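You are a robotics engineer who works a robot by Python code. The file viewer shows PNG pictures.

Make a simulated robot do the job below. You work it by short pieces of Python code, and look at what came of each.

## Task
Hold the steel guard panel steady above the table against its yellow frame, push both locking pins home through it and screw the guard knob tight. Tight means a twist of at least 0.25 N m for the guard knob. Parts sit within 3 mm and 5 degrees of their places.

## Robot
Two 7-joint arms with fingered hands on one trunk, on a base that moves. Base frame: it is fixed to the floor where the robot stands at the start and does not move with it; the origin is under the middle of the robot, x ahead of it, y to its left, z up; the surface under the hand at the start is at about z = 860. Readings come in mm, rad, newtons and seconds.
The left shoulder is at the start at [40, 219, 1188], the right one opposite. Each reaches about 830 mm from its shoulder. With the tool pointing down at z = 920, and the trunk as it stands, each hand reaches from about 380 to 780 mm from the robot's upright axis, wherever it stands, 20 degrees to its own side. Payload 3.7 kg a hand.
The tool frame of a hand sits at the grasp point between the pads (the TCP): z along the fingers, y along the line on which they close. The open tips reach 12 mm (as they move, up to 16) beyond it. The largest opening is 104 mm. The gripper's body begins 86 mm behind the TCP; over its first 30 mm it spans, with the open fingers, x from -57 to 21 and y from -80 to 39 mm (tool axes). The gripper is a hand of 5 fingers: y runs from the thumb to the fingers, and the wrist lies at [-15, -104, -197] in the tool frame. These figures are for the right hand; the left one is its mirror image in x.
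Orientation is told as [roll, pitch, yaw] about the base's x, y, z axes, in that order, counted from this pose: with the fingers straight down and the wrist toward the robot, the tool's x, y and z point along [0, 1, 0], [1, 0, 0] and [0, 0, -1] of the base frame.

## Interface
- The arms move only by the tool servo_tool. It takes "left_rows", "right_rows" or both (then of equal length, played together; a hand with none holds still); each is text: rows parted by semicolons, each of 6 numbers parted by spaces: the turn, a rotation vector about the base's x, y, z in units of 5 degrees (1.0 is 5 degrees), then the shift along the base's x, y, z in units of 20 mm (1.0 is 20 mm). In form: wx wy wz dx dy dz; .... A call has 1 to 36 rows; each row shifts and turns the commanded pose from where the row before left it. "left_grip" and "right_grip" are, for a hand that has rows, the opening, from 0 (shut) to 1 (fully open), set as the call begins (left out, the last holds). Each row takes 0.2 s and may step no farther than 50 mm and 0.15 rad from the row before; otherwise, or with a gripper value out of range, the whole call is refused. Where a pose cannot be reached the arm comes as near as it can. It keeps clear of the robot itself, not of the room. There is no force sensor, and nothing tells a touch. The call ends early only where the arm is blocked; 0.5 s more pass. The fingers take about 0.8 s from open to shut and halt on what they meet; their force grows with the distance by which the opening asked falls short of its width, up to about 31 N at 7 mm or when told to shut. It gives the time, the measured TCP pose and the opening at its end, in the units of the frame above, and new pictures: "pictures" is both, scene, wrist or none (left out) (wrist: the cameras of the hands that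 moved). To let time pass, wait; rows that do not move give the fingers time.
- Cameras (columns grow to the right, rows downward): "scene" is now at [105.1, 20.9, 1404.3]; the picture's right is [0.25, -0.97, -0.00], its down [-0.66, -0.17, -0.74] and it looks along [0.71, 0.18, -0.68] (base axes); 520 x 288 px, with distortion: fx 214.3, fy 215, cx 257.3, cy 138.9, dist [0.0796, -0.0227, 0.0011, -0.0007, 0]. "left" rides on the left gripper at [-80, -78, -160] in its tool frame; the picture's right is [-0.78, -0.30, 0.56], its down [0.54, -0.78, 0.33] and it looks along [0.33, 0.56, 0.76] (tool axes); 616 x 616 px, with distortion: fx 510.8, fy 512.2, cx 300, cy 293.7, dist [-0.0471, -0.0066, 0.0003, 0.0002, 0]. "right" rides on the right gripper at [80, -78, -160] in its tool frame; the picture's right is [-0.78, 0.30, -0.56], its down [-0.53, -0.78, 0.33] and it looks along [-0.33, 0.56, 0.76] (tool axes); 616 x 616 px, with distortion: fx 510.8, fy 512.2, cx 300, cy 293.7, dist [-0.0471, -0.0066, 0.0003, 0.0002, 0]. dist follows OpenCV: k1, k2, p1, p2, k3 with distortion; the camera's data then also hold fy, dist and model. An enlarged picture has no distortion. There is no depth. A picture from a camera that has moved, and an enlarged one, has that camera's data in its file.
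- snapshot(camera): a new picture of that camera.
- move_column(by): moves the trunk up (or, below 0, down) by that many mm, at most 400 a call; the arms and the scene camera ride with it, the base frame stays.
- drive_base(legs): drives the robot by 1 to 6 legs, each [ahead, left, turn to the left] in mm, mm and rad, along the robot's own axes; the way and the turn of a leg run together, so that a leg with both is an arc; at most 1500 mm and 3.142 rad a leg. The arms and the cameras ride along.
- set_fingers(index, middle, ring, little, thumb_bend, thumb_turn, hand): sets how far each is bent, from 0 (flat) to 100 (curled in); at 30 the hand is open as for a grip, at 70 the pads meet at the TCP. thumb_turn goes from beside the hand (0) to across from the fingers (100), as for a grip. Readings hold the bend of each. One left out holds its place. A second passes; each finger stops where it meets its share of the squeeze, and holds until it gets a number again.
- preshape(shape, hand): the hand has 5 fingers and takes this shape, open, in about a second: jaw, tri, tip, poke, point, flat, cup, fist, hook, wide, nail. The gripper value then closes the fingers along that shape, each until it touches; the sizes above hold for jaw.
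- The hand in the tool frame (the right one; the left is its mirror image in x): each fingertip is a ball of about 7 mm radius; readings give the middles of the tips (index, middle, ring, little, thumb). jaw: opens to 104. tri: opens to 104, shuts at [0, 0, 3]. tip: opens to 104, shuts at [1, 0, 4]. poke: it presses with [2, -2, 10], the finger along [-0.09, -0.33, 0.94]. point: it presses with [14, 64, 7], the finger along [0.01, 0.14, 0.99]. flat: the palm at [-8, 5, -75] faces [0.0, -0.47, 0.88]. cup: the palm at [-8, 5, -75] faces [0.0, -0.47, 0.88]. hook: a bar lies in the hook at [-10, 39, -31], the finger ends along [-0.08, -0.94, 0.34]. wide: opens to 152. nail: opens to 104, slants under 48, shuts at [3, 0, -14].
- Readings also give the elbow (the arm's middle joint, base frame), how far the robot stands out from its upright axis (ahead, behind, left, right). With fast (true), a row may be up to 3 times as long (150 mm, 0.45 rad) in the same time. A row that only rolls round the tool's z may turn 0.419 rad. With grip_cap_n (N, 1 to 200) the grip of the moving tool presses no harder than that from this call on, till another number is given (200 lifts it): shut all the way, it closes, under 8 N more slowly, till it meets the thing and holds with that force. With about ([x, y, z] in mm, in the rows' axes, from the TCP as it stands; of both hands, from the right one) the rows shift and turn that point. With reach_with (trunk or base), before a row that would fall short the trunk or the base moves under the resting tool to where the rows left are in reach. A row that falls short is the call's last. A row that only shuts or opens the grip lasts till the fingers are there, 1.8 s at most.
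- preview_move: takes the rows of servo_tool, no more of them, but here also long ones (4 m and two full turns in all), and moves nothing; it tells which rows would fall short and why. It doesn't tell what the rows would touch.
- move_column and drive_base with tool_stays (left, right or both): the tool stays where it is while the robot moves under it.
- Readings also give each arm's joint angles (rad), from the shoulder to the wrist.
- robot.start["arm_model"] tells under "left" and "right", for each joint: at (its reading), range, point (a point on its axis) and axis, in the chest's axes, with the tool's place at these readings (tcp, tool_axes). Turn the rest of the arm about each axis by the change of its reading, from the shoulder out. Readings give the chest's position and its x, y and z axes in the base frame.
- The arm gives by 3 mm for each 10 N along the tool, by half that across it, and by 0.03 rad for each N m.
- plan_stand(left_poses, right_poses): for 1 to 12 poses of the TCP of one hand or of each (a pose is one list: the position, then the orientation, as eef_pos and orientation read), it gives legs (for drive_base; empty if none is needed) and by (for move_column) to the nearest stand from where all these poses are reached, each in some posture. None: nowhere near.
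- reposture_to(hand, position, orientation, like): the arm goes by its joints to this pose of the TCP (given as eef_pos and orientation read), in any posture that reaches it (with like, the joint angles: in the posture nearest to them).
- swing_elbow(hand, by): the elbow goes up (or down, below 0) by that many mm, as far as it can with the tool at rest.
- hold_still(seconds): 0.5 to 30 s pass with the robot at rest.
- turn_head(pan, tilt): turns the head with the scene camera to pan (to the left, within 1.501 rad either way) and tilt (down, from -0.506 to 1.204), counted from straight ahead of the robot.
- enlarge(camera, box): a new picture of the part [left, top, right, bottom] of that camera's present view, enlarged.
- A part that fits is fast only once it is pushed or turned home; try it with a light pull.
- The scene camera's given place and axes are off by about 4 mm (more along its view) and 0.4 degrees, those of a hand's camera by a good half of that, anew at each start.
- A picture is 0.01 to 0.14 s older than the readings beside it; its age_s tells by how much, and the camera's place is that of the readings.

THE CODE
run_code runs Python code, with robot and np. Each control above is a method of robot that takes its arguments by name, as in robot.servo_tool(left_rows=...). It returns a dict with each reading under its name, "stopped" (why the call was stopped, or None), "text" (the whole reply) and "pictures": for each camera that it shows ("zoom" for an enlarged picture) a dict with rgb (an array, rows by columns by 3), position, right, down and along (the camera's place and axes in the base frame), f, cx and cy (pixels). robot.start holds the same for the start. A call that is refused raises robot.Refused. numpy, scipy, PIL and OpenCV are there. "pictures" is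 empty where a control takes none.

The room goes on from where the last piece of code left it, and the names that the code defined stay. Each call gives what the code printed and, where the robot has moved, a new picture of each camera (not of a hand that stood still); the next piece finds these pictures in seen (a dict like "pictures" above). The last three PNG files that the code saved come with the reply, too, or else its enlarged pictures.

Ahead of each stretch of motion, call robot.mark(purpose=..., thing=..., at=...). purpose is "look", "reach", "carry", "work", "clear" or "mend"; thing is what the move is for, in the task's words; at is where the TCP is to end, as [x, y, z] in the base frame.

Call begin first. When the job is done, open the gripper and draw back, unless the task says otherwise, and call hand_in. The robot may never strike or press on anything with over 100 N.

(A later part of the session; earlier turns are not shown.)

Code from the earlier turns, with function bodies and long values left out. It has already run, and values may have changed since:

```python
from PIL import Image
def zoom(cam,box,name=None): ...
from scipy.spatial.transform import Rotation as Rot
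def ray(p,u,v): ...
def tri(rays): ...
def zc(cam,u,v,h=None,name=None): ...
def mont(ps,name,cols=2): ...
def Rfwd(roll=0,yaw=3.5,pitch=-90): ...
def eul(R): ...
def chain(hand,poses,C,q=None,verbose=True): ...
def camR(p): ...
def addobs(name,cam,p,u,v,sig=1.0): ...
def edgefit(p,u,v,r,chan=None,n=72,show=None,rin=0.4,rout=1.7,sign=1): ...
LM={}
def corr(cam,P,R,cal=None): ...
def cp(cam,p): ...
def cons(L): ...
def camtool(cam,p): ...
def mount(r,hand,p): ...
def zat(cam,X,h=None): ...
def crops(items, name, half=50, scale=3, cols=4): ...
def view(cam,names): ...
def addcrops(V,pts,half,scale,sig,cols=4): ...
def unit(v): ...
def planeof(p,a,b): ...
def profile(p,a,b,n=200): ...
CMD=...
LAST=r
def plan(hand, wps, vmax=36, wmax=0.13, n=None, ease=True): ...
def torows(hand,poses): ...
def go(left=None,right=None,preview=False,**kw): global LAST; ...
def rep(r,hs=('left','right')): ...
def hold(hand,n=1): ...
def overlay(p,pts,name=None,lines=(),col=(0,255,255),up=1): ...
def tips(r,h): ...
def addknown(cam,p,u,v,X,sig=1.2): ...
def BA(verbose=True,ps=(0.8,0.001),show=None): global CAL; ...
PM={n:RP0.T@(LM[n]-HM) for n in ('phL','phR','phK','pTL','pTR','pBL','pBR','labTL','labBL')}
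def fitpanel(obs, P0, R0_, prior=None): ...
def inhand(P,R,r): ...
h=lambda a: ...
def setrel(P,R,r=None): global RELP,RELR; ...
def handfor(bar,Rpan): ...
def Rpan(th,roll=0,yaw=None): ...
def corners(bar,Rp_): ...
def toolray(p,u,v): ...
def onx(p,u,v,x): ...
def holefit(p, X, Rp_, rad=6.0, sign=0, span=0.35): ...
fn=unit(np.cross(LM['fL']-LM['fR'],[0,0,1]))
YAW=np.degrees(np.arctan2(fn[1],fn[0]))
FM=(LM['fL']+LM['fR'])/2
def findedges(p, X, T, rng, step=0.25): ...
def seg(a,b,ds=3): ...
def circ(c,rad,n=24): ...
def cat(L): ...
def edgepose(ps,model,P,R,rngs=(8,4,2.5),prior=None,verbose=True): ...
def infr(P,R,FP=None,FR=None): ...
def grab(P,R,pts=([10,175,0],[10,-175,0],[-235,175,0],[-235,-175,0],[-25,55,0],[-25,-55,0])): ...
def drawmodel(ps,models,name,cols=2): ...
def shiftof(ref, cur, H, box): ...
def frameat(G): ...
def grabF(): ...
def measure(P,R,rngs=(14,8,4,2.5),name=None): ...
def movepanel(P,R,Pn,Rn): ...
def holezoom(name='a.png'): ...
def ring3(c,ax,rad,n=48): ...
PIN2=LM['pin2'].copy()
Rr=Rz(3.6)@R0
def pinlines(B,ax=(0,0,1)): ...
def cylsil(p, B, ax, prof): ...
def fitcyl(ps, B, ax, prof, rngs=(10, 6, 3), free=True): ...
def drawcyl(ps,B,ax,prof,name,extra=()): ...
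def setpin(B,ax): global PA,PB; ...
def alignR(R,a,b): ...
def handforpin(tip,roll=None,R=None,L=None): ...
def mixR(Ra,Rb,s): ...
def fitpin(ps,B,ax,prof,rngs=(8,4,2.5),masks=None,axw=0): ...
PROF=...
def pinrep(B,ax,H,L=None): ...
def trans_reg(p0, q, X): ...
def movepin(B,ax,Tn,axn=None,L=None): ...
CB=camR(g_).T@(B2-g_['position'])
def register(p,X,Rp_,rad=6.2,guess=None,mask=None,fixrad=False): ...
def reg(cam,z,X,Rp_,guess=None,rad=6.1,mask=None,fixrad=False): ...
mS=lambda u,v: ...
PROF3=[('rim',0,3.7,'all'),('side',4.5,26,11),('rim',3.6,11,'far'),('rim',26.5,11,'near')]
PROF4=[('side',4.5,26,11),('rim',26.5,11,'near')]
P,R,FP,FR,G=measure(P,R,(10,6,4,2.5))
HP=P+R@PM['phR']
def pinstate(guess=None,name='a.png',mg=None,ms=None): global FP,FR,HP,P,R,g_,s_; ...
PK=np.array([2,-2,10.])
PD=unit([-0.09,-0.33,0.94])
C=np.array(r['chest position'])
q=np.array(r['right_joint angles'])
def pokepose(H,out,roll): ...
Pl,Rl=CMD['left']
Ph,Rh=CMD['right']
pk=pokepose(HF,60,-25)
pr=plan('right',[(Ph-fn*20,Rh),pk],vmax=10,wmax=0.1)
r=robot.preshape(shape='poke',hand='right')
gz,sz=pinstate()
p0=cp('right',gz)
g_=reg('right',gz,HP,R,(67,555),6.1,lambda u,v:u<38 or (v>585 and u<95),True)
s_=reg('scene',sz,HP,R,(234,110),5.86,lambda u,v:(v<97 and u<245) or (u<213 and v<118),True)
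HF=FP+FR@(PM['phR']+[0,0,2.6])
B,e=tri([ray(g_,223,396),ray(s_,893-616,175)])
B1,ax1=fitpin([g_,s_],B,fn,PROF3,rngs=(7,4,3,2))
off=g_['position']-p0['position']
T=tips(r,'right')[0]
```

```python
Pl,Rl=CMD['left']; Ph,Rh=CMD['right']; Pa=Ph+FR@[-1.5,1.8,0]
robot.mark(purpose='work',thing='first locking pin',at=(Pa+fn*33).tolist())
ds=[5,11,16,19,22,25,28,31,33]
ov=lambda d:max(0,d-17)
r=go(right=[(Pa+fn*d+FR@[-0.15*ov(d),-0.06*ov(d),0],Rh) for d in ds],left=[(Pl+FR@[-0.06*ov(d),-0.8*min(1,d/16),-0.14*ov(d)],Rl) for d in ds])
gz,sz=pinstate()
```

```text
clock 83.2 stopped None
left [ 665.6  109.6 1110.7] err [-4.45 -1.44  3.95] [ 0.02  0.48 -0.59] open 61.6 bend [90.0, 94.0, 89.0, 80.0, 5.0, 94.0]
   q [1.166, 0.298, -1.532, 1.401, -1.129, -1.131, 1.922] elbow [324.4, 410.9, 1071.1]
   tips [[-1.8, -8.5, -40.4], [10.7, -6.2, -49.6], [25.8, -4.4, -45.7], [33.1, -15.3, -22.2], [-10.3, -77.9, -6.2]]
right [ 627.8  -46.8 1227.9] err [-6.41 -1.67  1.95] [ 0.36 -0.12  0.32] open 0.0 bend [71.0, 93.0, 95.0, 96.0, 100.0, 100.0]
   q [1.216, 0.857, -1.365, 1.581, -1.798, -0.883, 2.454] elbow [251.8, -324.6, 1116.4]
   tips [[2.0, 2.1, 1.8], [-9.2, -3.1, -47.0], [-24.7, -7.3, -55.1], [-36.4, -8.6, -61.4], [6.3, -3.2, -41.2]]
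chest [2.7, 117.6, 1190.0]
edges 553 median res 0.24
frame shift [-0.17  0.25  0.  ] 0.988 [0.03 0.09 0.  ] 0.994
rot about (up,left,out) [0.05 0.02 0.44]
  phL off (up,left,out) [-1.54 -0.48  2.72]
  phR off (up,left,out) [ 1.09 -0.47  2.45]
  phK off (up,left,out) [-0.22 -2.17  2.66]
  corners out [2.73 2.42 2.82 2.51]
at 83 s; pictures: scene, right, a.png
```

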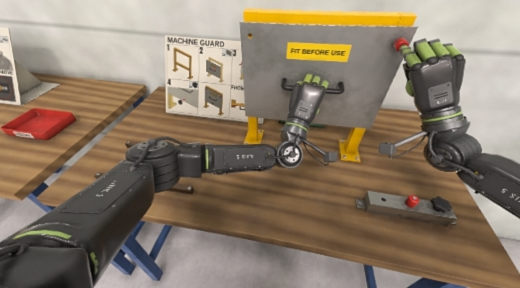

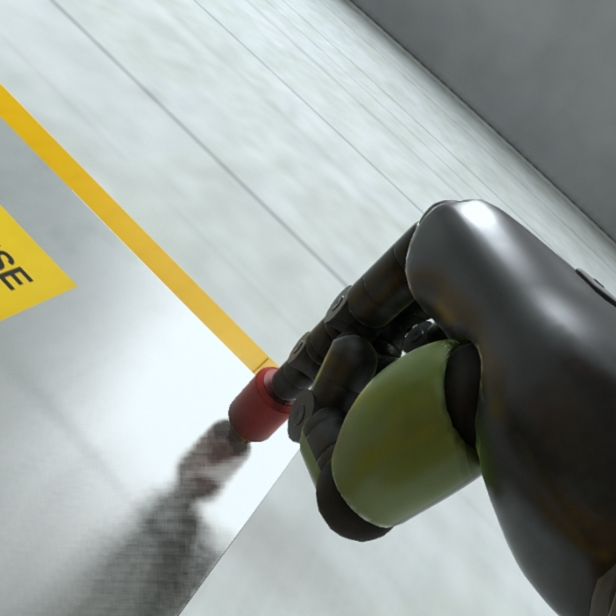

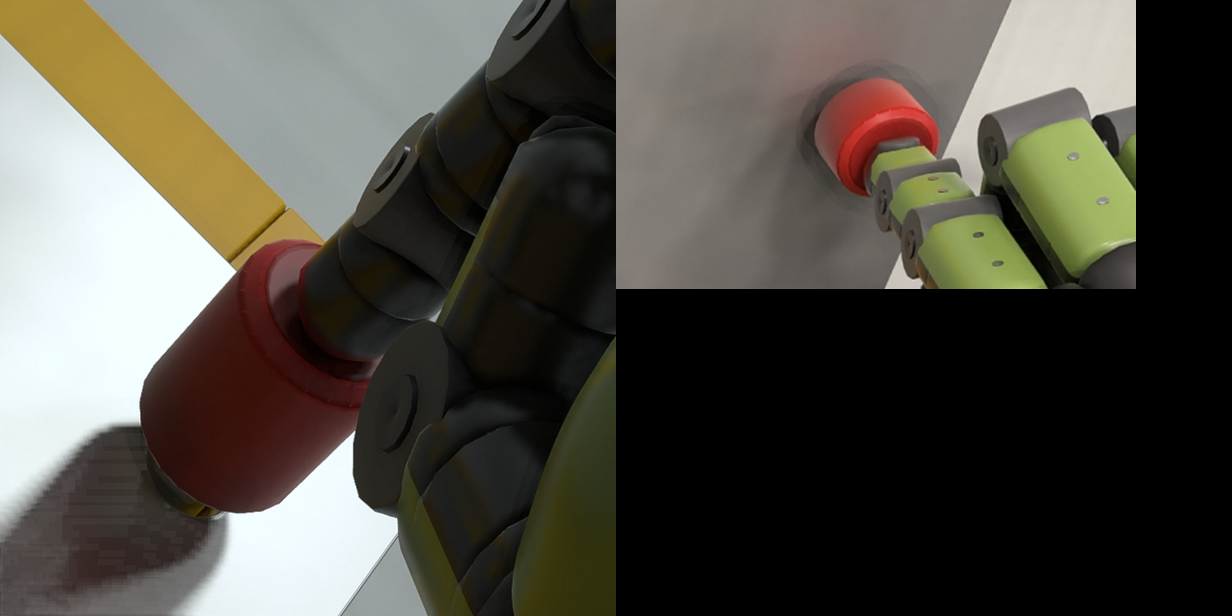

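```python
HF=FP+FR@(PM['phR']+[0,0,2.6])
g_=reg('right',gz,HP,R,(194,470),6.1,lambda u,v:(u<200 and v>455 and v-u>295) or v>510,True)
s_=cp('scene',sz); s_['position']=s_['position']-s_['right']*0.3+s_['down']*0.2
B1,ax1=fitpin([g_,s_],HF-fn*38.5+FR@[0.7,0.5,0],fn,PROF4,rngs=(10,7,4,3,2),masks=[lambda u,v:u<240 or v>430,lambda u,v:v<125 or u<235]);pinrep(B1,ax1,HF); print('head', FR.T@(B1-HF))
print('tip by readings',FR.T@(tips(r,'right')[0]-HF))
drawcyl([g_,s_],B1,ax1,PROF4+[('rim',3.6,11,'near')],'a.png',[ring3(HP,fn,6.1)])
```

```text
reg shift mm 2.08 -1.87 rad 6.1 n 24
n [55, 64] median 0.32
tip rel hole (up,left,out) [ -0.15   0.54 -28.58] axis lean (up,left) deg [-0.95 -0.31]
head [ 0.92  0.89 35.91]
tip by readings [-0.46 -0.62 42.59]
at 83 s; pictures: a.png
```

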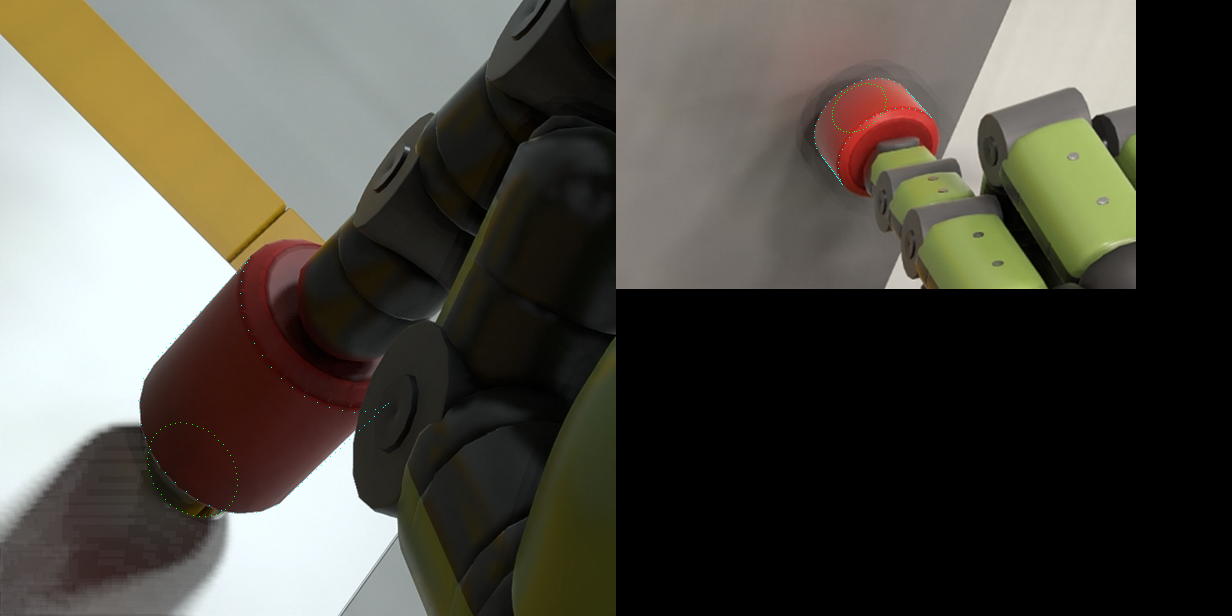

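```python
Pl,Rl=CMD['left']; Ph,Rh=CMD['right']
tl=movepanel(P,R,FP+FR@[-0.3,0,2.0],FR)
ds=[2.5,5,7.5,10,12,13.5]
r=go(right=[(Ph+fn*d+FR@[-0.08*d,-0.03*d,0],Rh) for d in ds],left=plan('left',[tl],n=3))
gz,sz=pinstate()
HF=FP+FR@(PM['phR']+[0,0,2.6]); print('tip by readings',FR.T@(tips(r,'right')[0]-HF))
```

```text
clock 84.9 stopped None
left [ 666.6  109.7 1111.2] err [-3.97 -2.79  4.66] [-0.09  0.54 -0.08] open 59.9 bend [91.0, 94.0, 89.0, 80.0, 5.0, 94.0]
   q [1.168, 0.3, -1.531, 1.395, -1.126, -1.124, 1.92] elbow [323.4, 413.3, 1069.6]
   tips [[-0.4, -11.4, -40.0], [10.7, -6.2, -49.6], [25.8, -4.4, -45.7], [33.0, -14.7, -24.6], [-10.4, -77.1, -6.4]]
right [ 636.9  -45.9 1228.3] err [-10.81  -1.22   3.43] [ 0.53 -0.85  0.44] open 0.0 bend [71.0, 93.0, 95.0, 96.0, 100.0, 100.0]
   q [1.227, 0.822, -1.372, 1.518, -1.827, -0.897, 2.494] elbow [255.5, -318.9, 1117.1]
   tips [[2.2, 0.7, 3.1], [-9.2, -3.1, -47.0], [-24.7, -7.3, -55.1], [-36.4, -8.6, -61.4], [6.3, -3.2, -41.2]]
chest [-0.9, 117.7, 1188.8]
edges 559 median res 0.24
frame shift [-0.3   0.19  0.  ] 0.988 [0.01 0.01 0.  ] 0.998
rot about (up,left,out) [ 0.03 -0.01  0.18]
  phL off (up,left,out) [-0.11 -0.6   2.86]
  phR off (up,left,out) [ 0.98 -0.6   2.68]
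  phK off (up,left,out) [ 0.44 -1.31  2.74]
  corners out [2.88 2.67 2.84 2.63]
tip by readings [-0.95 -0.28 31.79]
at 85 s; pictures: scene, right, a.png
```

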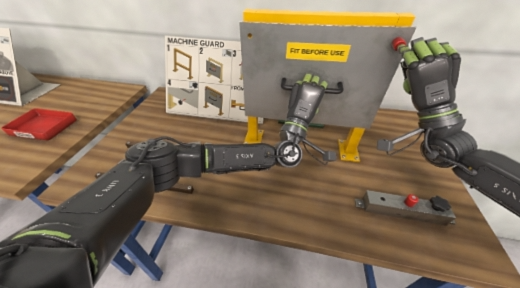

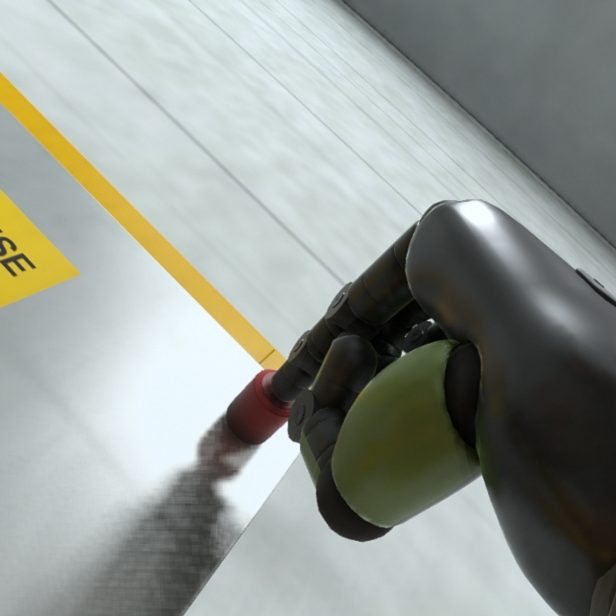

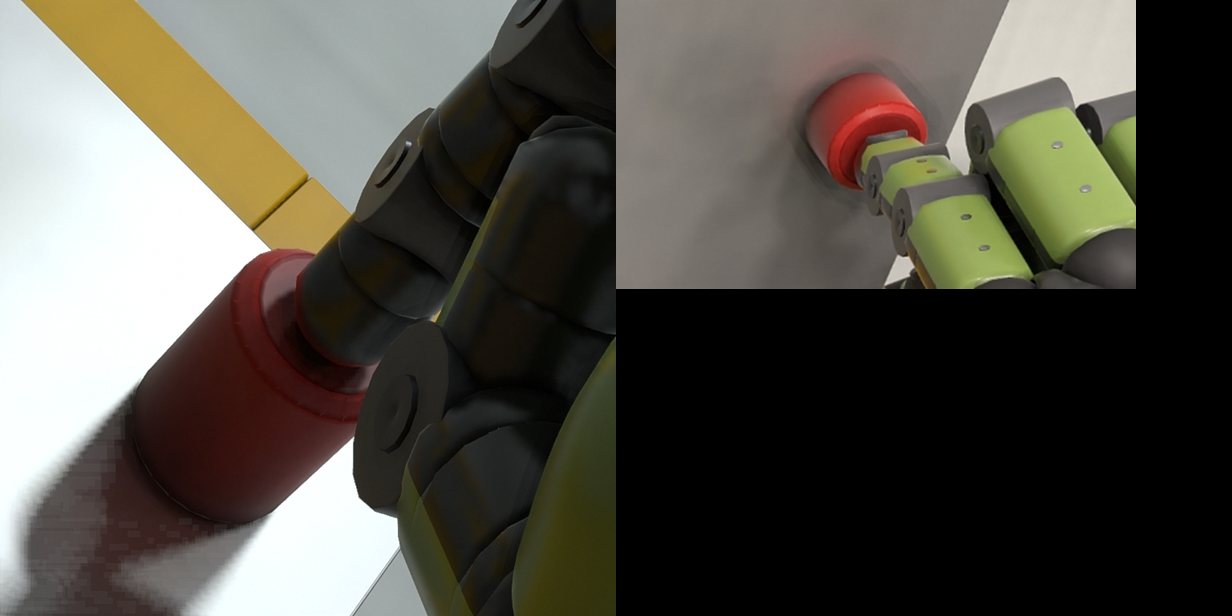

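```python
Pl,Rl=CMD['left']; Ph,Rh=CMD['right']
robot.mark(purpose='reach',thing='second locking pin',at=(PIN2-[0,0,7]).tolist())
hover=PIN2+[-1.3,0.5,48]
pr=[(Ph-fn*d,Rh) for d in (4,11,22)]
sv=CMD['right']; CMD['right']=[pr[-1][0],Rh]
pr+=plan('right',[(Ph-fn*65+[0,-8,-8],mixR(Rh,Rr,0.1)),([525,-115,1110],mixR(Rh,Rr,0.55)),(hover,Rr)],vmax=34,wmax=0.125); CMD['right']=sv
pll=[(Pl+FR@[1.7*s,0,2.8*s],Rl) for s in (0.35,0.9,1)]
go(right=pr,preview=True)
r=go(right=pr,left=pll)
r=robot.preshape(shape='tri',hand='right'); rep(r,['right'])
P,R,FP,FR,G=measure(P,R,(10,6,4,2.5)); inhand(P,R,r)
sz=zat('scene',LM['fR']-fn*15,25); s_=cp('scene',sz); s_['position']=s_['position']-s_['right']*0.3+s_['down']*0.2
HF=FP+FR@(PM['phR']+[0,0,2.6])
B1,ax1=fitpin([s_],HF-fn*28,fn,PROF3,rngs=(7,4,3,2),axw=100);print('head', FR.T@(B1-HF))
drawcyl([s_],B1,ax1,PROF3,'a.png',[ring3(HF,fn,11)])
```

```text
21 rows; every row is in reach
right fingertips at the last pose, as now bent (base frame): [[490.0, -161.0, 972.0], [487.0, -172.0, 1022.0], [484.0, -188.0, 1030.0], [482.0, -200.0, 1037.0], [486.0, -157.0, 1016.0]]
clock 90.1 stopped None
left [ 666.8  112.2 1111.4] err [-0.97 -0.11  3.16] [ 0.09  0.78 -0.12] open 59.9 bend [91.0, 94.0, 88.0, 80.0, 5.0, 94.0]
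   q [1.157, 0.312, -1.534, 1.415, -1.133, -1.136, 1.911] elbow [323.4, 414.9, 1075.5]
   tips [[-0.5, -10.8, -41.1], [10.7, -6.2, -49.6], [25.8, -4.4, -45.7], [33.0, -14.7, -24.6], [-10.4, -77.1, -6.4]]
right [ 489.3 -163.6  971.9] err [ 0.39 -1.28 -3.17] [ 0.18 -0.05 -0.22] open 0.0 bend [71.0, 93.0, 95.0, 96.0, 100.0, 100.0]
   q [1.45, 1.203, -1.513, 2.047, 1.007, -1.101, 0.915] elbow [173.5, -387.4, 1183.8]
   tips [[3.1, -2.3, 2.3], [-9.2, -3.1, -47.0], [-24.7, -7.3, -55.1], [-36.4, -8.6, -61.4], [5.2, -3.6, -40.8]]
chest [5.7, 118.4, 1196.7]
clock 91.0 stopped None
right [ 489.3 -163.5  972. ] err [ 0.39 -1.18 -3.07] [ 0.24 -0.1  -0.22] open 97.3 bend [33.0, 32.0, 95.0, 96.0, 34.0, 98.0]
   q [1.45, 1.203, -1.513, 2.047, 1.007, -1.101, 0.915] elbow [173.5, -387.4, 1183.8]
   tips [[8.0, 53.3, 4.9], [-8.0, 56.6, 4.6], [-24.7, -7.3, -55.1], [-36.0, -10.2, -61.9], [-1.2, -56.9, 1.8]]
chest [5.7, 118.4, 1196.7]
edges 554 median res 0.24
frame shift [0.07 0.1  0.  ] 0.988 [0.17 0.03 0.  ] 0.996
rot about (up,left,out) [ 0.01  0.06 -0.22]
  phL off (up,left,out) [1.55 1.   2.48]
  phR off (up,left,out) [0.27 1.   2.41]
  phK off (up,left,out) [0.91 1.83 2.68]
  corners out [2.45 2.38 2.75 2.68]
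panel origin [ 660.22  130.12 1230.75] rot vs table pose (xyz deg) [ 89.05 -86.23 -85.41]
bar centre in tool [ 11.52   4.8  -51.36] rot in tool (about bar x, y, z) [-2.37  9.46 -9.07]
n [108] median 0.32
head [-0.66 -0.01 26.74]
at 96 s; pictures: scene, right, a.png
```

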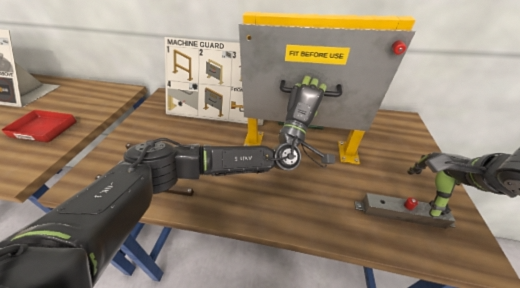

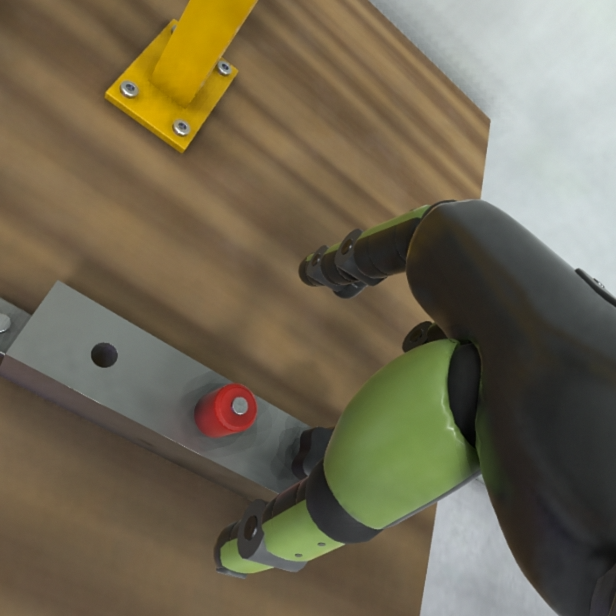

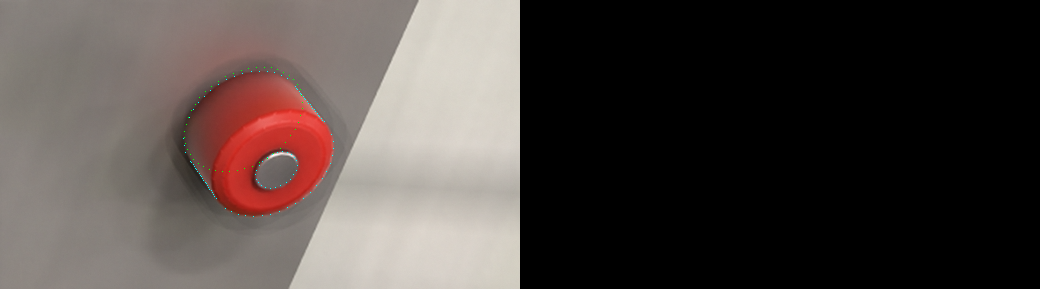

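```python
Gp=CMD['right'][0]+[-1.0,1.0,-51.5]
r=go(right=plan('right',[(Gp,Rr)],n=5),right_grip=0.36)
gz0=zoom('right',[200,290,400,490])
r=go(right=hold('right',1),right_grip=0.085)
gz=zoom('right',[200,290,400,490]); mont([gz0,gz],'a.png')
```

```text
clock 99.5 stopped None
right [ 490.  -163.   922.5] err [ 2.09 -1.68 -1.07] [ 0.18 -0.1  -0.28] open 37.4 bend [57.0, 57.0, 95.0, 96.0, 56.0, 100.0]
   q [1.333, 1.187, -1.55, 2.021, 0.871, -1.005, 0.979] elbow [175.0, -384.2, 1165.6]
   tips [[8.1, 23.7, 3.7], [-9.7, 25.3, 3.6], [-25.3, -7.7, -56.5], [-36.8, -7.6, -62.3], [-0.4, -24.0, 2.1]]
chest [5.7, 118.4, 1196.7]
clock 100.8 stopped None
right [ 490.3 -163.3  922.5] err [ 2.39 -1.98 -1.07] [ 0.18 -0.1  -0.28] open 12.3 bend [65.0, 65.0, 99.0, 100.0, 63.0, 100.0]
   q [1.333, 1.187, -1.55, 2.021, 0.869, -1.005, 0.981] elbow [175.0, -384.2, 1165.6]
   tips [[9.2, 12.8, 3.7], [-6.9, 14.3, 3.7], [-24.9, -6.3, -61.2], [-35.7, -8.6, -66.6], [1.3, -13.7, 2.3]]
chest [5.8, 118.3, 1196.7]
at 101 s; pictures: scene, right, a.png
```

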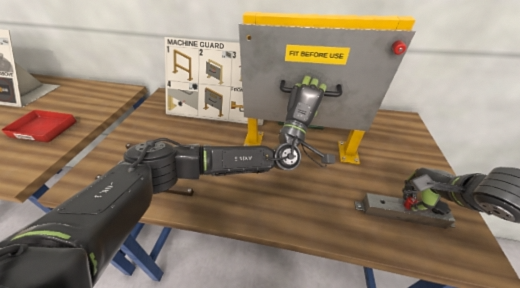

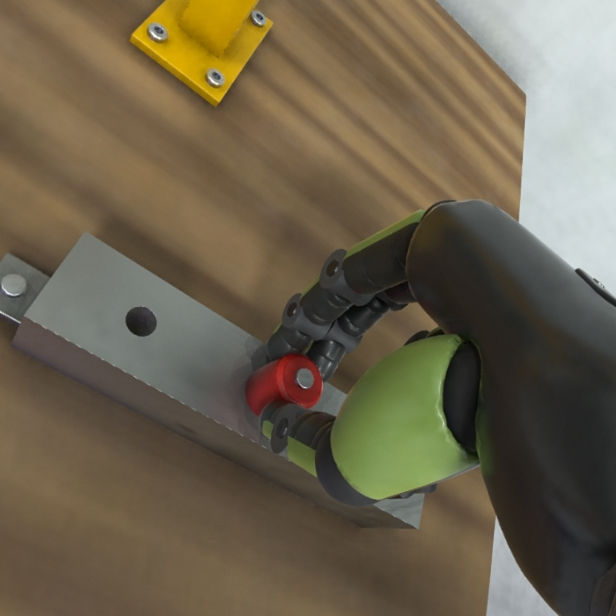

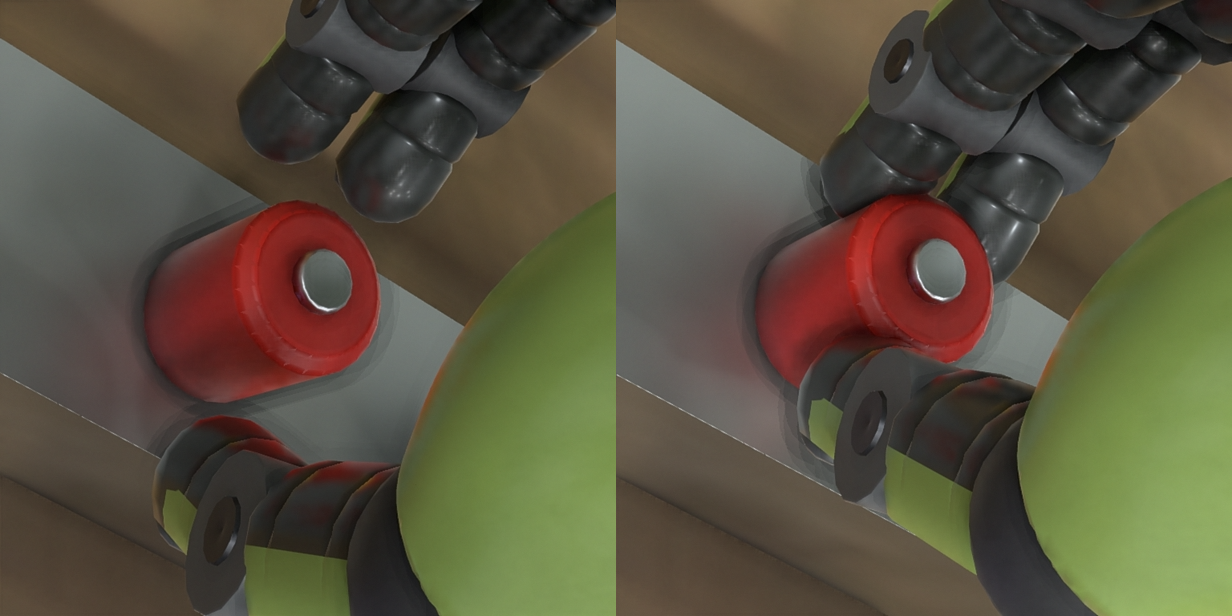

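```python
robot.mark(purpose='carry',thing='second locking pin',at=[615,296,1230])
r=go(right=plan('right',[(CMD['right'][0]+[0,0,62],None)],vmax=16))
gz=zoom('right',[170,300,370,500]); sz=zat('scene',PIN2+[0,0,40],30)
g_,s_=cp('right',gz),cp('scene',sz)
B0=g_['position']+camR(g_)@CB; 
o,d=ray(g_,*edgefit(gz,415,225,29,sign=-1)[0]); B0=o+d*np.linalg.norm(CB)
B,ax=fitpin([g_],B0,np.array([0,0,-1.]),PROF,rngs=(7,5,3,2)); setpin(B,ax); print(B,ax,PB,PA)
CB=camR(g_).T@(B-g_['position']); CA=camR(g_).T@ax; print(CB,CA)
drawcyl([g_,s_],B,ax,PROF,'a.png')
C=np.array(r['chest position']); q=np.array(r['right_joint angles'])
for roll in (-80,-90,-100):
    pre=handforpin(LM['fL']-fn*25,roll); print(roll,pre[0],'cam',pre[0]+pre[1]@[80,-78,-160])
    qq=chain('right',[('mid',[520,-60,1200],Rfwd(-45,YAW,-70)),('pre',*pre),('in',pre[0]+fn*42,pre[1]),('poke',*pokepose(LM['fL'],30,roll))],C,q)
    pk=pokepose(LM['fL'],30,roll); print('  poke cam',pk[0]+pk[1]@[80,-78,-160])
```

```text
clock 102.5 stopped None
right [ 488.9 -161.9  985.8] err [ 0.99 -0.58  0.23] [ 0.18 -0.1  -0.22] open 13.1 bend [65.0, 66.0, 100.0, 100.0, 63.0, 100.0]
   q [1.442, 1.206, -1.464, 2.056, 1.03, -1.136, 0.899] elbow [173.7, -390.7, 1185.5]
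   tips [[9.2, 12.8, 3.7], [-9.3, 12.8, 4.5], [-25.4, -5.3, -66.4], [-37.0, -6.0, -71.3], [-0.5, -15.4, 1.4]]
chest [5.7, 118.4, 1196.7]
n [138] median 0.29
[ 490.05 -163.94  990.26] [-0.03  0.   -1.  ] [-2.75  1.97 -4.69] [ 0.01 -0.03  1.  ]
[  2.24  32.67 191.8 ] [-0.57  0.35  0.74]
-80 [ 567.48  292.28 1226.68] cam [ 414.6   215.53 1132.75]
mid        err 0.00 [ 1.12  1.09 -1.1   2.4  -0.21 -0.96  0.67] elbow [ 193. -373. 1134.] wrist [ 301. -106. 1189.]
pre        err 0.00 [ 1.42  0.11 -1.34  1.7  -0.06 -0.83 -0.08] elbow [ 358. -115. 1156.] wrist [ 380.  170. 1221.]
in         err 0.00 [ 1.45  0.09 -1.35  1.53 -0.06 -0.69 -0.05] elbow [ 359. -108. 1165.] wrist [ 422.  172. 1221.]
poke       err 0.00 [ 1.54  0.21 -1.41  1.44  0.31 -0.19 -0.22] elbow [ 357. -147. 1191.] wrist [ 474.  119. 1235.]
  poke cam [ 487.95  172.34 1144.7 ]
-90 [ 567.51  291.78 1226.96] cam [ 415.6   199.77 1146.08]
mid        err 0.00 [ 1.12  1.09 -1.1   2.4  -0.21 -0.96  0.67] elbow [ 193. -373. 1134.] wrist [ 301. -106. 1189.]
pre        err 0.00 [ 1.5   0.11 -1.36  1.69  0.14 -0.85 -0.28] elbow [ 360. -116. 1180.] wrist [ 380.  170. 1241.]
in         err 0.00 [ 1.51  0.08 -1.36  1.52  0.17 -0.71 -0.32] elbow [ 360. -108. 1183.] wrist [ 422.  173. 1241.]
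poke       err 0.00 [ 1.62  0.2  -1.43  1.42  0.91 -0.28 -0.82] elbow [ 357. -143. 1217.] wrist [ 473.  123. 1264.]
  poke cam [ 488.77  159.37 1166.14]
-100 [ 567.54  291.34 1227.32] cam [ 416.44  186.55 1161.94]
mid        err 0.00 [ 1.12  1.09 -1.1   2.4  -0.21 -0.96  0.67] elbow [ 193. -373. 1134.] wrist [ 301. -106. 1189.]
pre        err 0.00 [ 1.58  0.1  -1.38  1.67  0.33 -0.89 -0.48] elbow [ 360. -114. 1204.] wrist [ 380.  174. 1260.]
in         err 0.00 [ 1.57  0.07 -1.37  1.5   0.37 -0.76 -0.56] elbow [ 361. -105. 1201.] wrist [ 422.  176. 1260.]
poke       err 0.00 [ 1.61  0.15 -1.32  1.37  1.17 -0.5  -1.21] elbow [ 359. -129. 1217.] wrist [ 473.  131. 1292.]
  poke cam [ 489.34  150.32 1189.51]
at 103 s; pictures: scene, right, a.png
```

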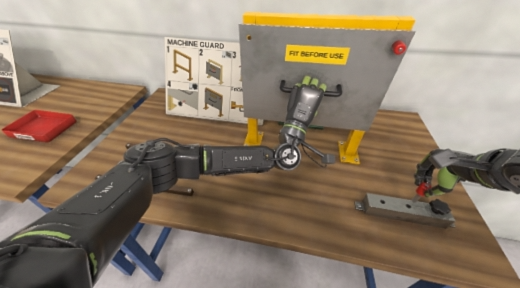

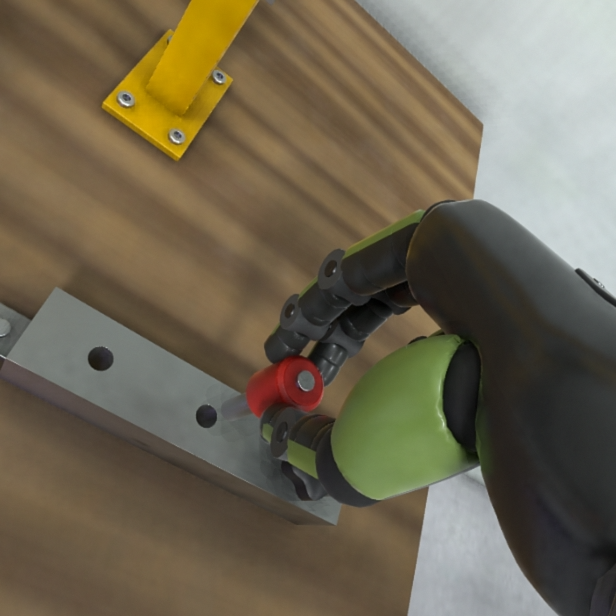

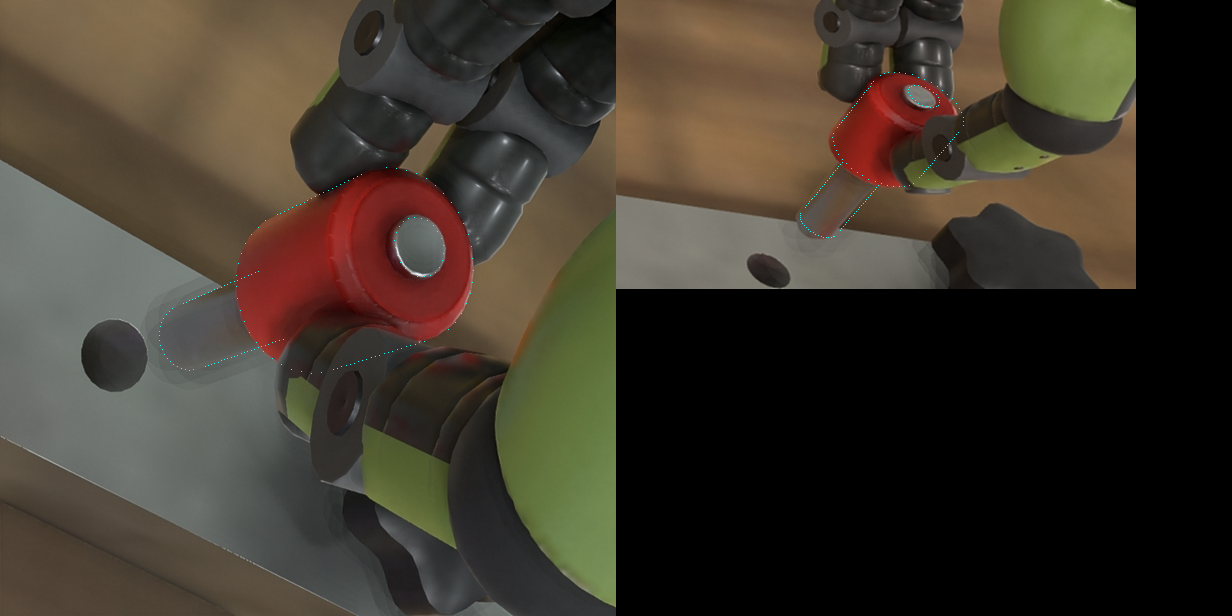

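```python
def segd(p,a,b):
    a=np.array(a,float);b=np.array(b,float);t=np.clip((p-a)@(b-a)/((b-a)@(b-a)),0,1); return np.linalg.norm(p-a-t*(b-a))
def clear(poses,extra=()):
    Pl,Rl=CMD['left']; w=Pl+Rl@[15,-104,-197]
    caps=[(w,Pl+Rl@[17,15,-60],45),(Pl+Rl@[-50,10,-50],Pl+Rl@[80,10,-50],10),(w,np.array(LAST['left_elbow']),48),(Pl+Rl@[-80,-78,-160],w,28)]
    out=[]
    for p_,R_ in poses:
        parts=[([80,-78,-160],28),([-15,-104,-197],50),([-17,0,-75],45),([-10,-50,-130],42),([0,-40,-50],18),([0,0,60],6),([0,20,0],15)]
        out.append((min(segd(p_+R_@np.array(c),a,b)-rr-r2 for c,rr in parts for a,b,r2 in caps),min((FM-(p_+R_@np.array(c)))@fn-rr for c,rr in parts)))
    print('clear of left arm',np.array(out)[:,0].round(),'\nclear of frame plane',np.array(out)[:,1].round())
pre=handforpin(LM['fL']-fn*22,-100)
Rc=CMD['right'][1]
pl=plan('right',[([520,-115,1140],mixR(Rc,pre[1],0.35)),([548,40,1235],mixR(Rc,pre[1],0.8)),([560,220,1232],pre[1]),pre],vmax=36,wmax=0.125)
clear(pl); go(right=pl,preview=True)
```

```text
clear of left arm [159. 167. 167. 165. 164. 164. 164. 160. 151. 142. 135. 128. 119. 106.
  93.  79.  62.  50.  51.  66.  87.  76.  65.  61.] 
clear of frame plane [147. 146. 144. 141. 137. 132. 128. 119. 110. 101.  92.  84.  76.  69.
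  62.  56.  51.  46.  41.  36.  30.  24.  18.  16.]
24 rows; every row is in reach
right fingertips at the last pose, as now bent (base frame): [[574.0, 302.0, 1215.0], [574.0, 306.0, 1233.0], [505.0, 284.0, 1252.0], [500.0, 285.0, 1264.0], [574.0, 276.0, 1229.0]]
at 103 s; pictures: scene
```

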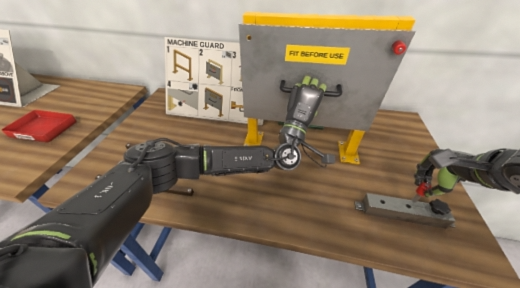

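```python
r=go(right=pl)
gz=zoom('right',[180,320,330,470]); Image.fromarray(gz['rgb']).save('a.png')
```

```text
clock 108.6 stopped None
right [ 570.3  289.9 1227. ] err [-0.23 -1.63 -0.32] [ 0.23  0.34 -0.12] open 13.5 bend [66.0, 65.0, 100.0, 100.0, 63.0, 100.0]
   q [1.768, 0.127, -1.576, 1.682, 0.333, -0.833, -0.229] elbow [351.1, -121.8, 1258.3]
   tips [[8.5, 12.2, 3.9], [-7.9, 13.1, 4.3], [-25.4, -5.3, -66.4], [-37.0, -6.0, -71.3], [-0.5, -15.4, 1.4]]
chest [7.0, 119.1, 1196.5]
at 109 s; pictures: scene, right, a.png
```

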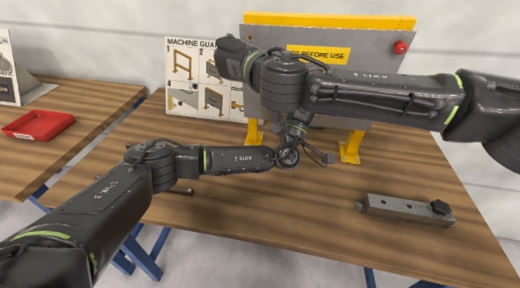

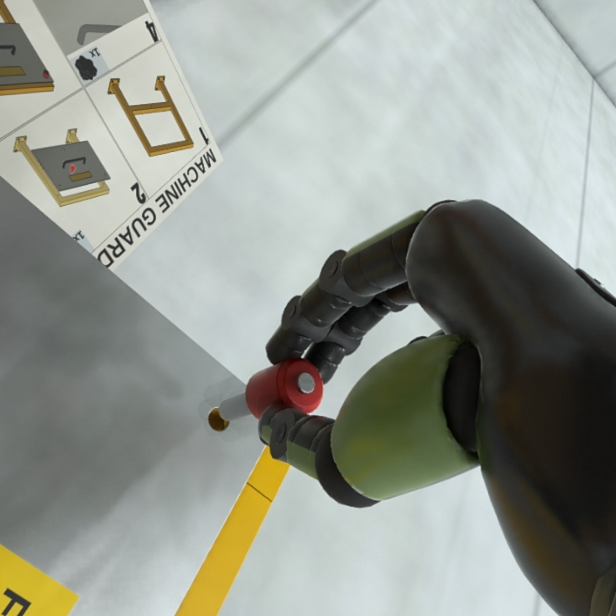

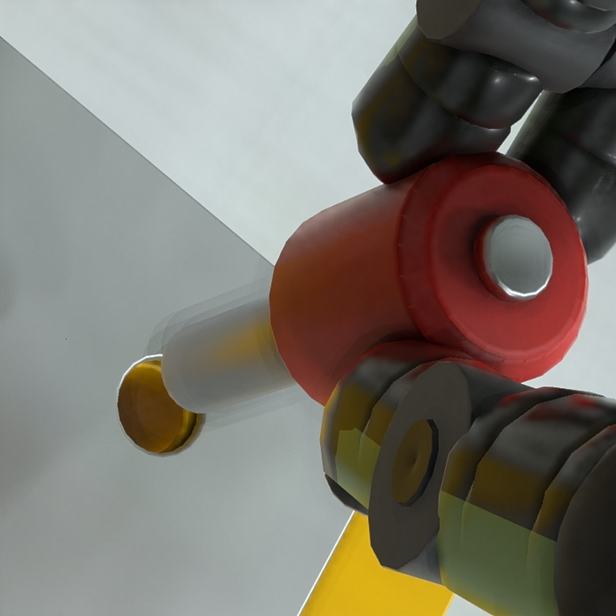

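```python
P,R,FP,FR,G=measure(P,R,(6,4,2.5),name='b.png')
HP=P+R@PM['phL']; HF=FP+FR@(PM['phL']+[0,0,2.6])
g_=reg('right',gz,HP,R,(162,405),6.1,lambda u,v:u<158 or v>420)
B0=g_['position']+camR(g_)@CB; ax0=camR(g_)@CA; pinrep(B0,ax0,HP)
B1,ax1=fitpin([g_],B0,ax0,PROF,rngs=(6,4,3,2));pinrep(B1,ax1,HP); print(camR(g_).T@(B1-g_['position']))
drawcyl([g_,reg('right',zc('right',219,419,25),HP,R,None,6.1,lambda u,v:u<290 or v>370) if False else cp('right',zc('right',219,419,25))],B1,ax1,PROF,'a.png',[ring3(HP,fn,6.1)])
```

```text
edges 524 median res 0.24
frame shift [0.01 0.25 0.  ] 0.991 [0.26 0.14 0.  ] 0.994
rot about (up,left,out) [-0.01  0.07 -0.24]
  phL off (up,left,out) [0.83 1.13 2.39]
  phR off (up,left,out) [-0.61  1.14  2.44]
  phK off (up,left,out) [0.11 2.07 2.68]
  corners out [2.35 2.41 2.69 2.75]
reg shift mm -0.64 0.07 rad 6.09 n 44
tip rel hole (up,left,out) [-5.15 -3.74 21.46] axis lean (up,left) deg [-0.09 -0.16]
n [151] median 0.23
tip rel hole (up,left,out) [-6.07 -4.29 20.98] axis lean (up,left) deg [-1.55 -0.37]
[  2.34  33.54 192.15]
at 109 s; pictures: b.png, a.png
```

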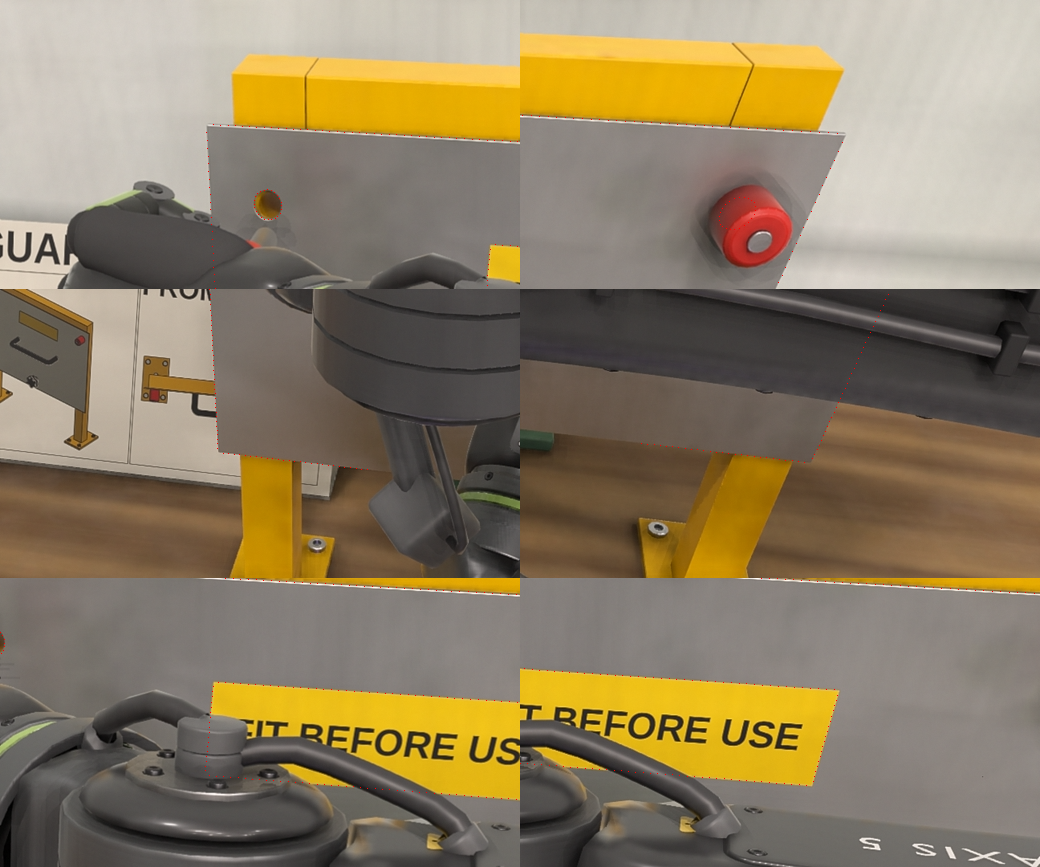

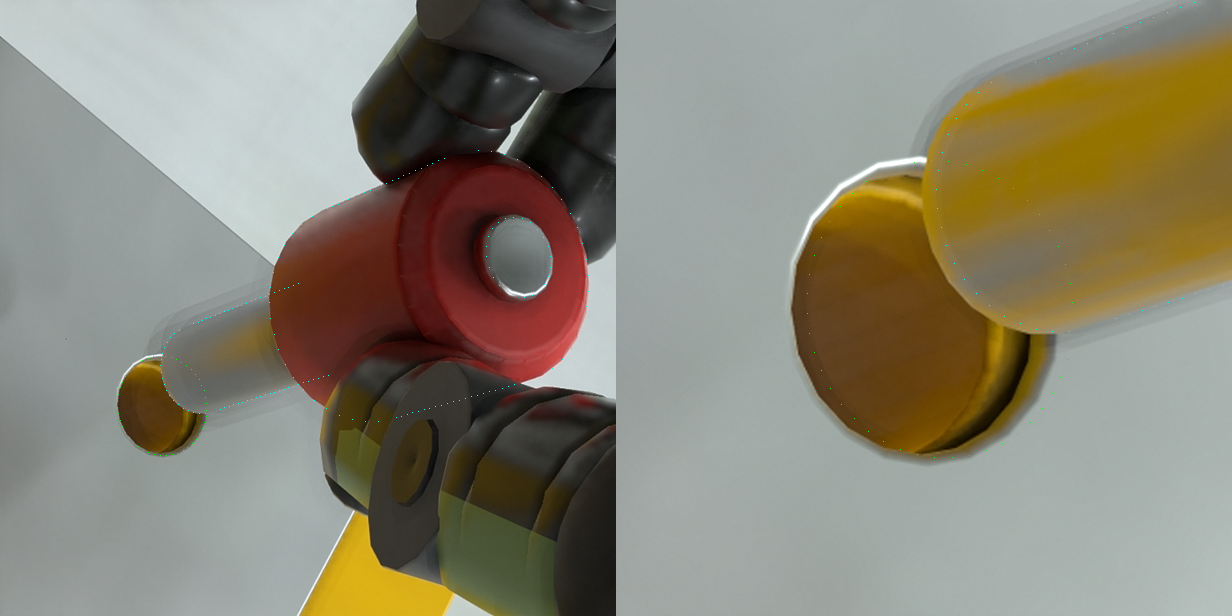

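```python
CB=camR(g_).T@(B1-g_['position']); CA=camR(g_).T@ax1
robot.mark(purpose='work',thing='second locking pin',at=[625,297,1230])
Pl,Rl=CMD['left']
tl=(Pl+FR@[-0.2,-1.3,0.3],Rot.from_rotvec(FR[:,2]*np.radians(0.2)).as_matrix()@Rl)
tr=movepin(B1,ax1,HF+FR@[0.3,0.3,5])
r=go(left=plan('left',[tl],n=3),right=plan('right',[tr],n=4))
P,R,FP,FR,G=measure(P,R,(6,4,2.5))
gz=zoom('right',[180,320,330,470]); sz=zat('scene',LM['fL']-fn*10,20); mont([gz,sz],'a.png')
```

```text
clock 109.7 stopped None
left [ 665.8  112.5 1110.2] err [-1.76  1.5   2.16] [ 0.36  0.99 -0.45] open 59.9 bend [91.0, 94.0, 88.0, 80.0, 4.0, 94.0]
   q [1.152, 0.311, -1.525, 1.421, -1.134, -1.127, 1.901] elbow [319.5, 416.7, 1075.8]
   tips [[1.0, -11.1, -41.1], [10.7, -6.2, -49.6], [26.5, -4.0, -43.9], [32.8, -16.2, -24.3], [-10.8, -76.5, -6.5]]
right [ 585.6  295.7 1230.9] err [-0.41  0.11 -0.38] [ 0.11  0.3  -0.16] open 13.9 bend [65.0, 66.0, 100.0, 100.0, 64.0, 100.0]
   q [1.766, 0.11, -1.587, 1.611, 0.307, -0.771, -0.236] elbow [350.4, -114.1, 1259.5]
   tips [[7.5, 14.1, 3.4], [-8.0, 12.9, 3.4], [-25.1, -4.1, -66.0], [-37.0, -6.0, -71.3], [0.7, -14.9, 2.4]]
chest [7.2, 119.6, 1196.8]
edges 514 median res 0.25
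frame shift [-0.08  0.23  0.  ] 0.991 [0.04 0.09 0.  ] 0.994
rot about (up,left,out) [ 0.06  0.06 -0.16]
  phL off (up,left,out) [0.37 1.13 2.82]
  phR off (up,left,out) [-0.59  1.14  2.47]
  phK off (up,left,out) [-0.11  1.76  2.86]
  corners out [2.81 2.42 3.09 2.69]
at 110 s; pictures: scene, right, a.png
```

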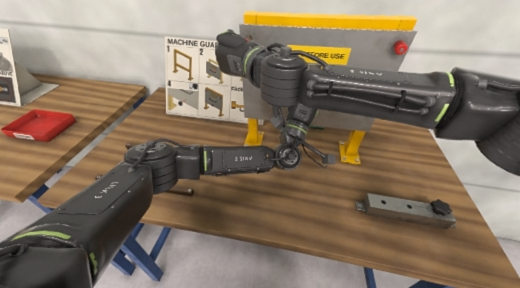

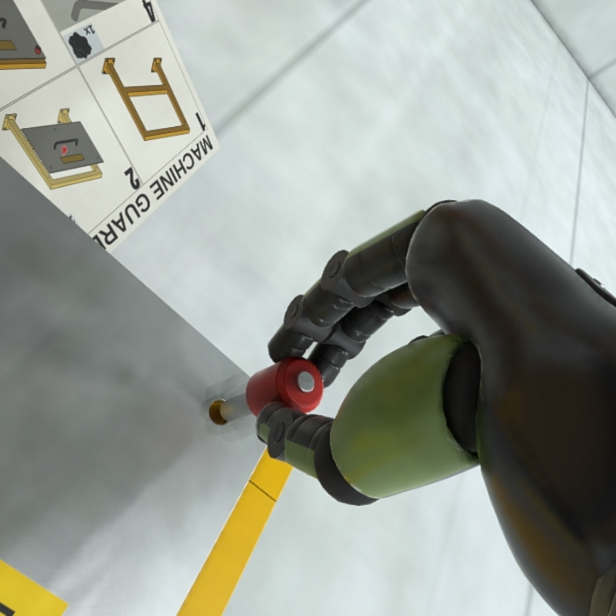

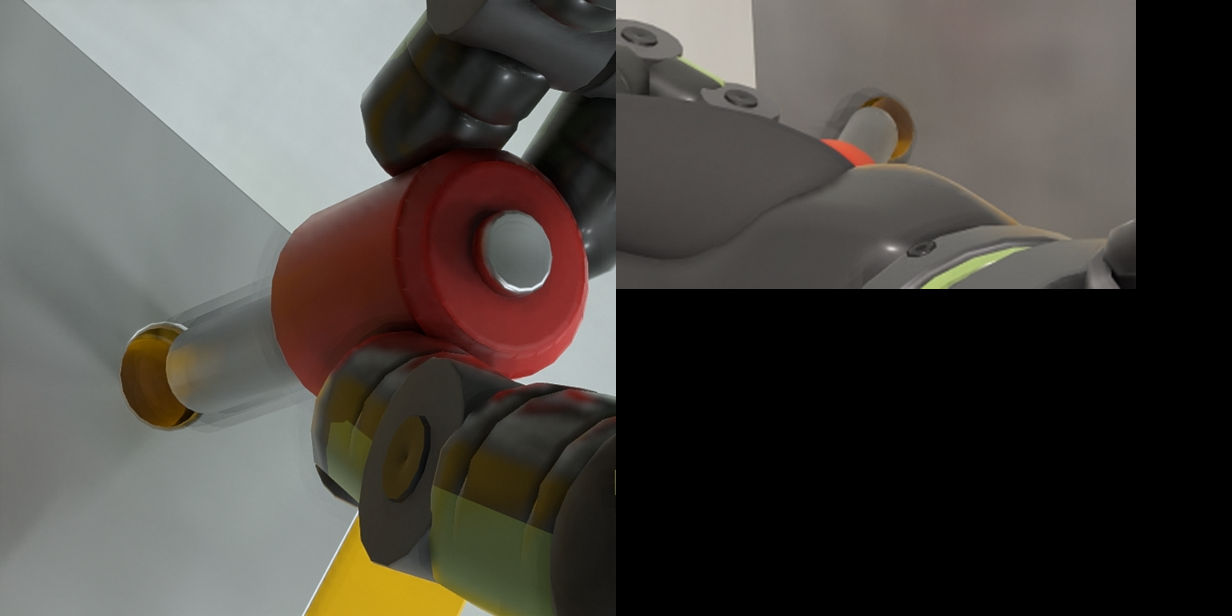

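```python
HP=P+R@PM['phL']; HF=FP+FR@(PM['phL']+[0,0,2.6])
g_=reg('right',gz,HP,R,(167,376),6.1,lambda u,v:u<165 or v>418 or v<324,True)
s_=cp('scene',sz)
B0=g_['position']+camR(g_)@CB; ax0=camR(g_)@CA; pinrep(B0,ax0,HP)
B1,ax1=fitpin([g_],B0,ax0,PROF,rngs=(6,4,3,2));pinrep(B1,ax1,HP); print(camR(g_).T@(B1-g_['position']))
mS=lambda u,v: (v<140 and u>222 and u<285) or (v<165 and u>215 and u<285)
B2,ax2=fitpin([g_,s_],B1,ax1,PROF,rngs=(4,3,2),masks=[None,mS]); pinrep(B2,ax2,HP)
drawcyl([g_,s_],B2,ax2,PROF,'a.png',[ring3(HP,fn,6.0)])
```

```text
reg shift mm 1.03 -0.59 rad 6.1 n 40
tip rel hole (up,left,out) [ 0.25 -0.28  3.96] axis lean (up,left) deg [-0.02  0.01]
n [150] median 0.15
tip rel hole (up,left,out) [0.91 0.15 3.83] axis lean (up,left) deg [0.79 0.05]
[  2.24  33.16 192.43]
n [149, 46] median 0.27
tip rel hole (up,left,out) [1.23 0.62 2.93] axis lean (up,left) deg [ 0.77 -0.04]
at 110 s; pictures: a.png
```

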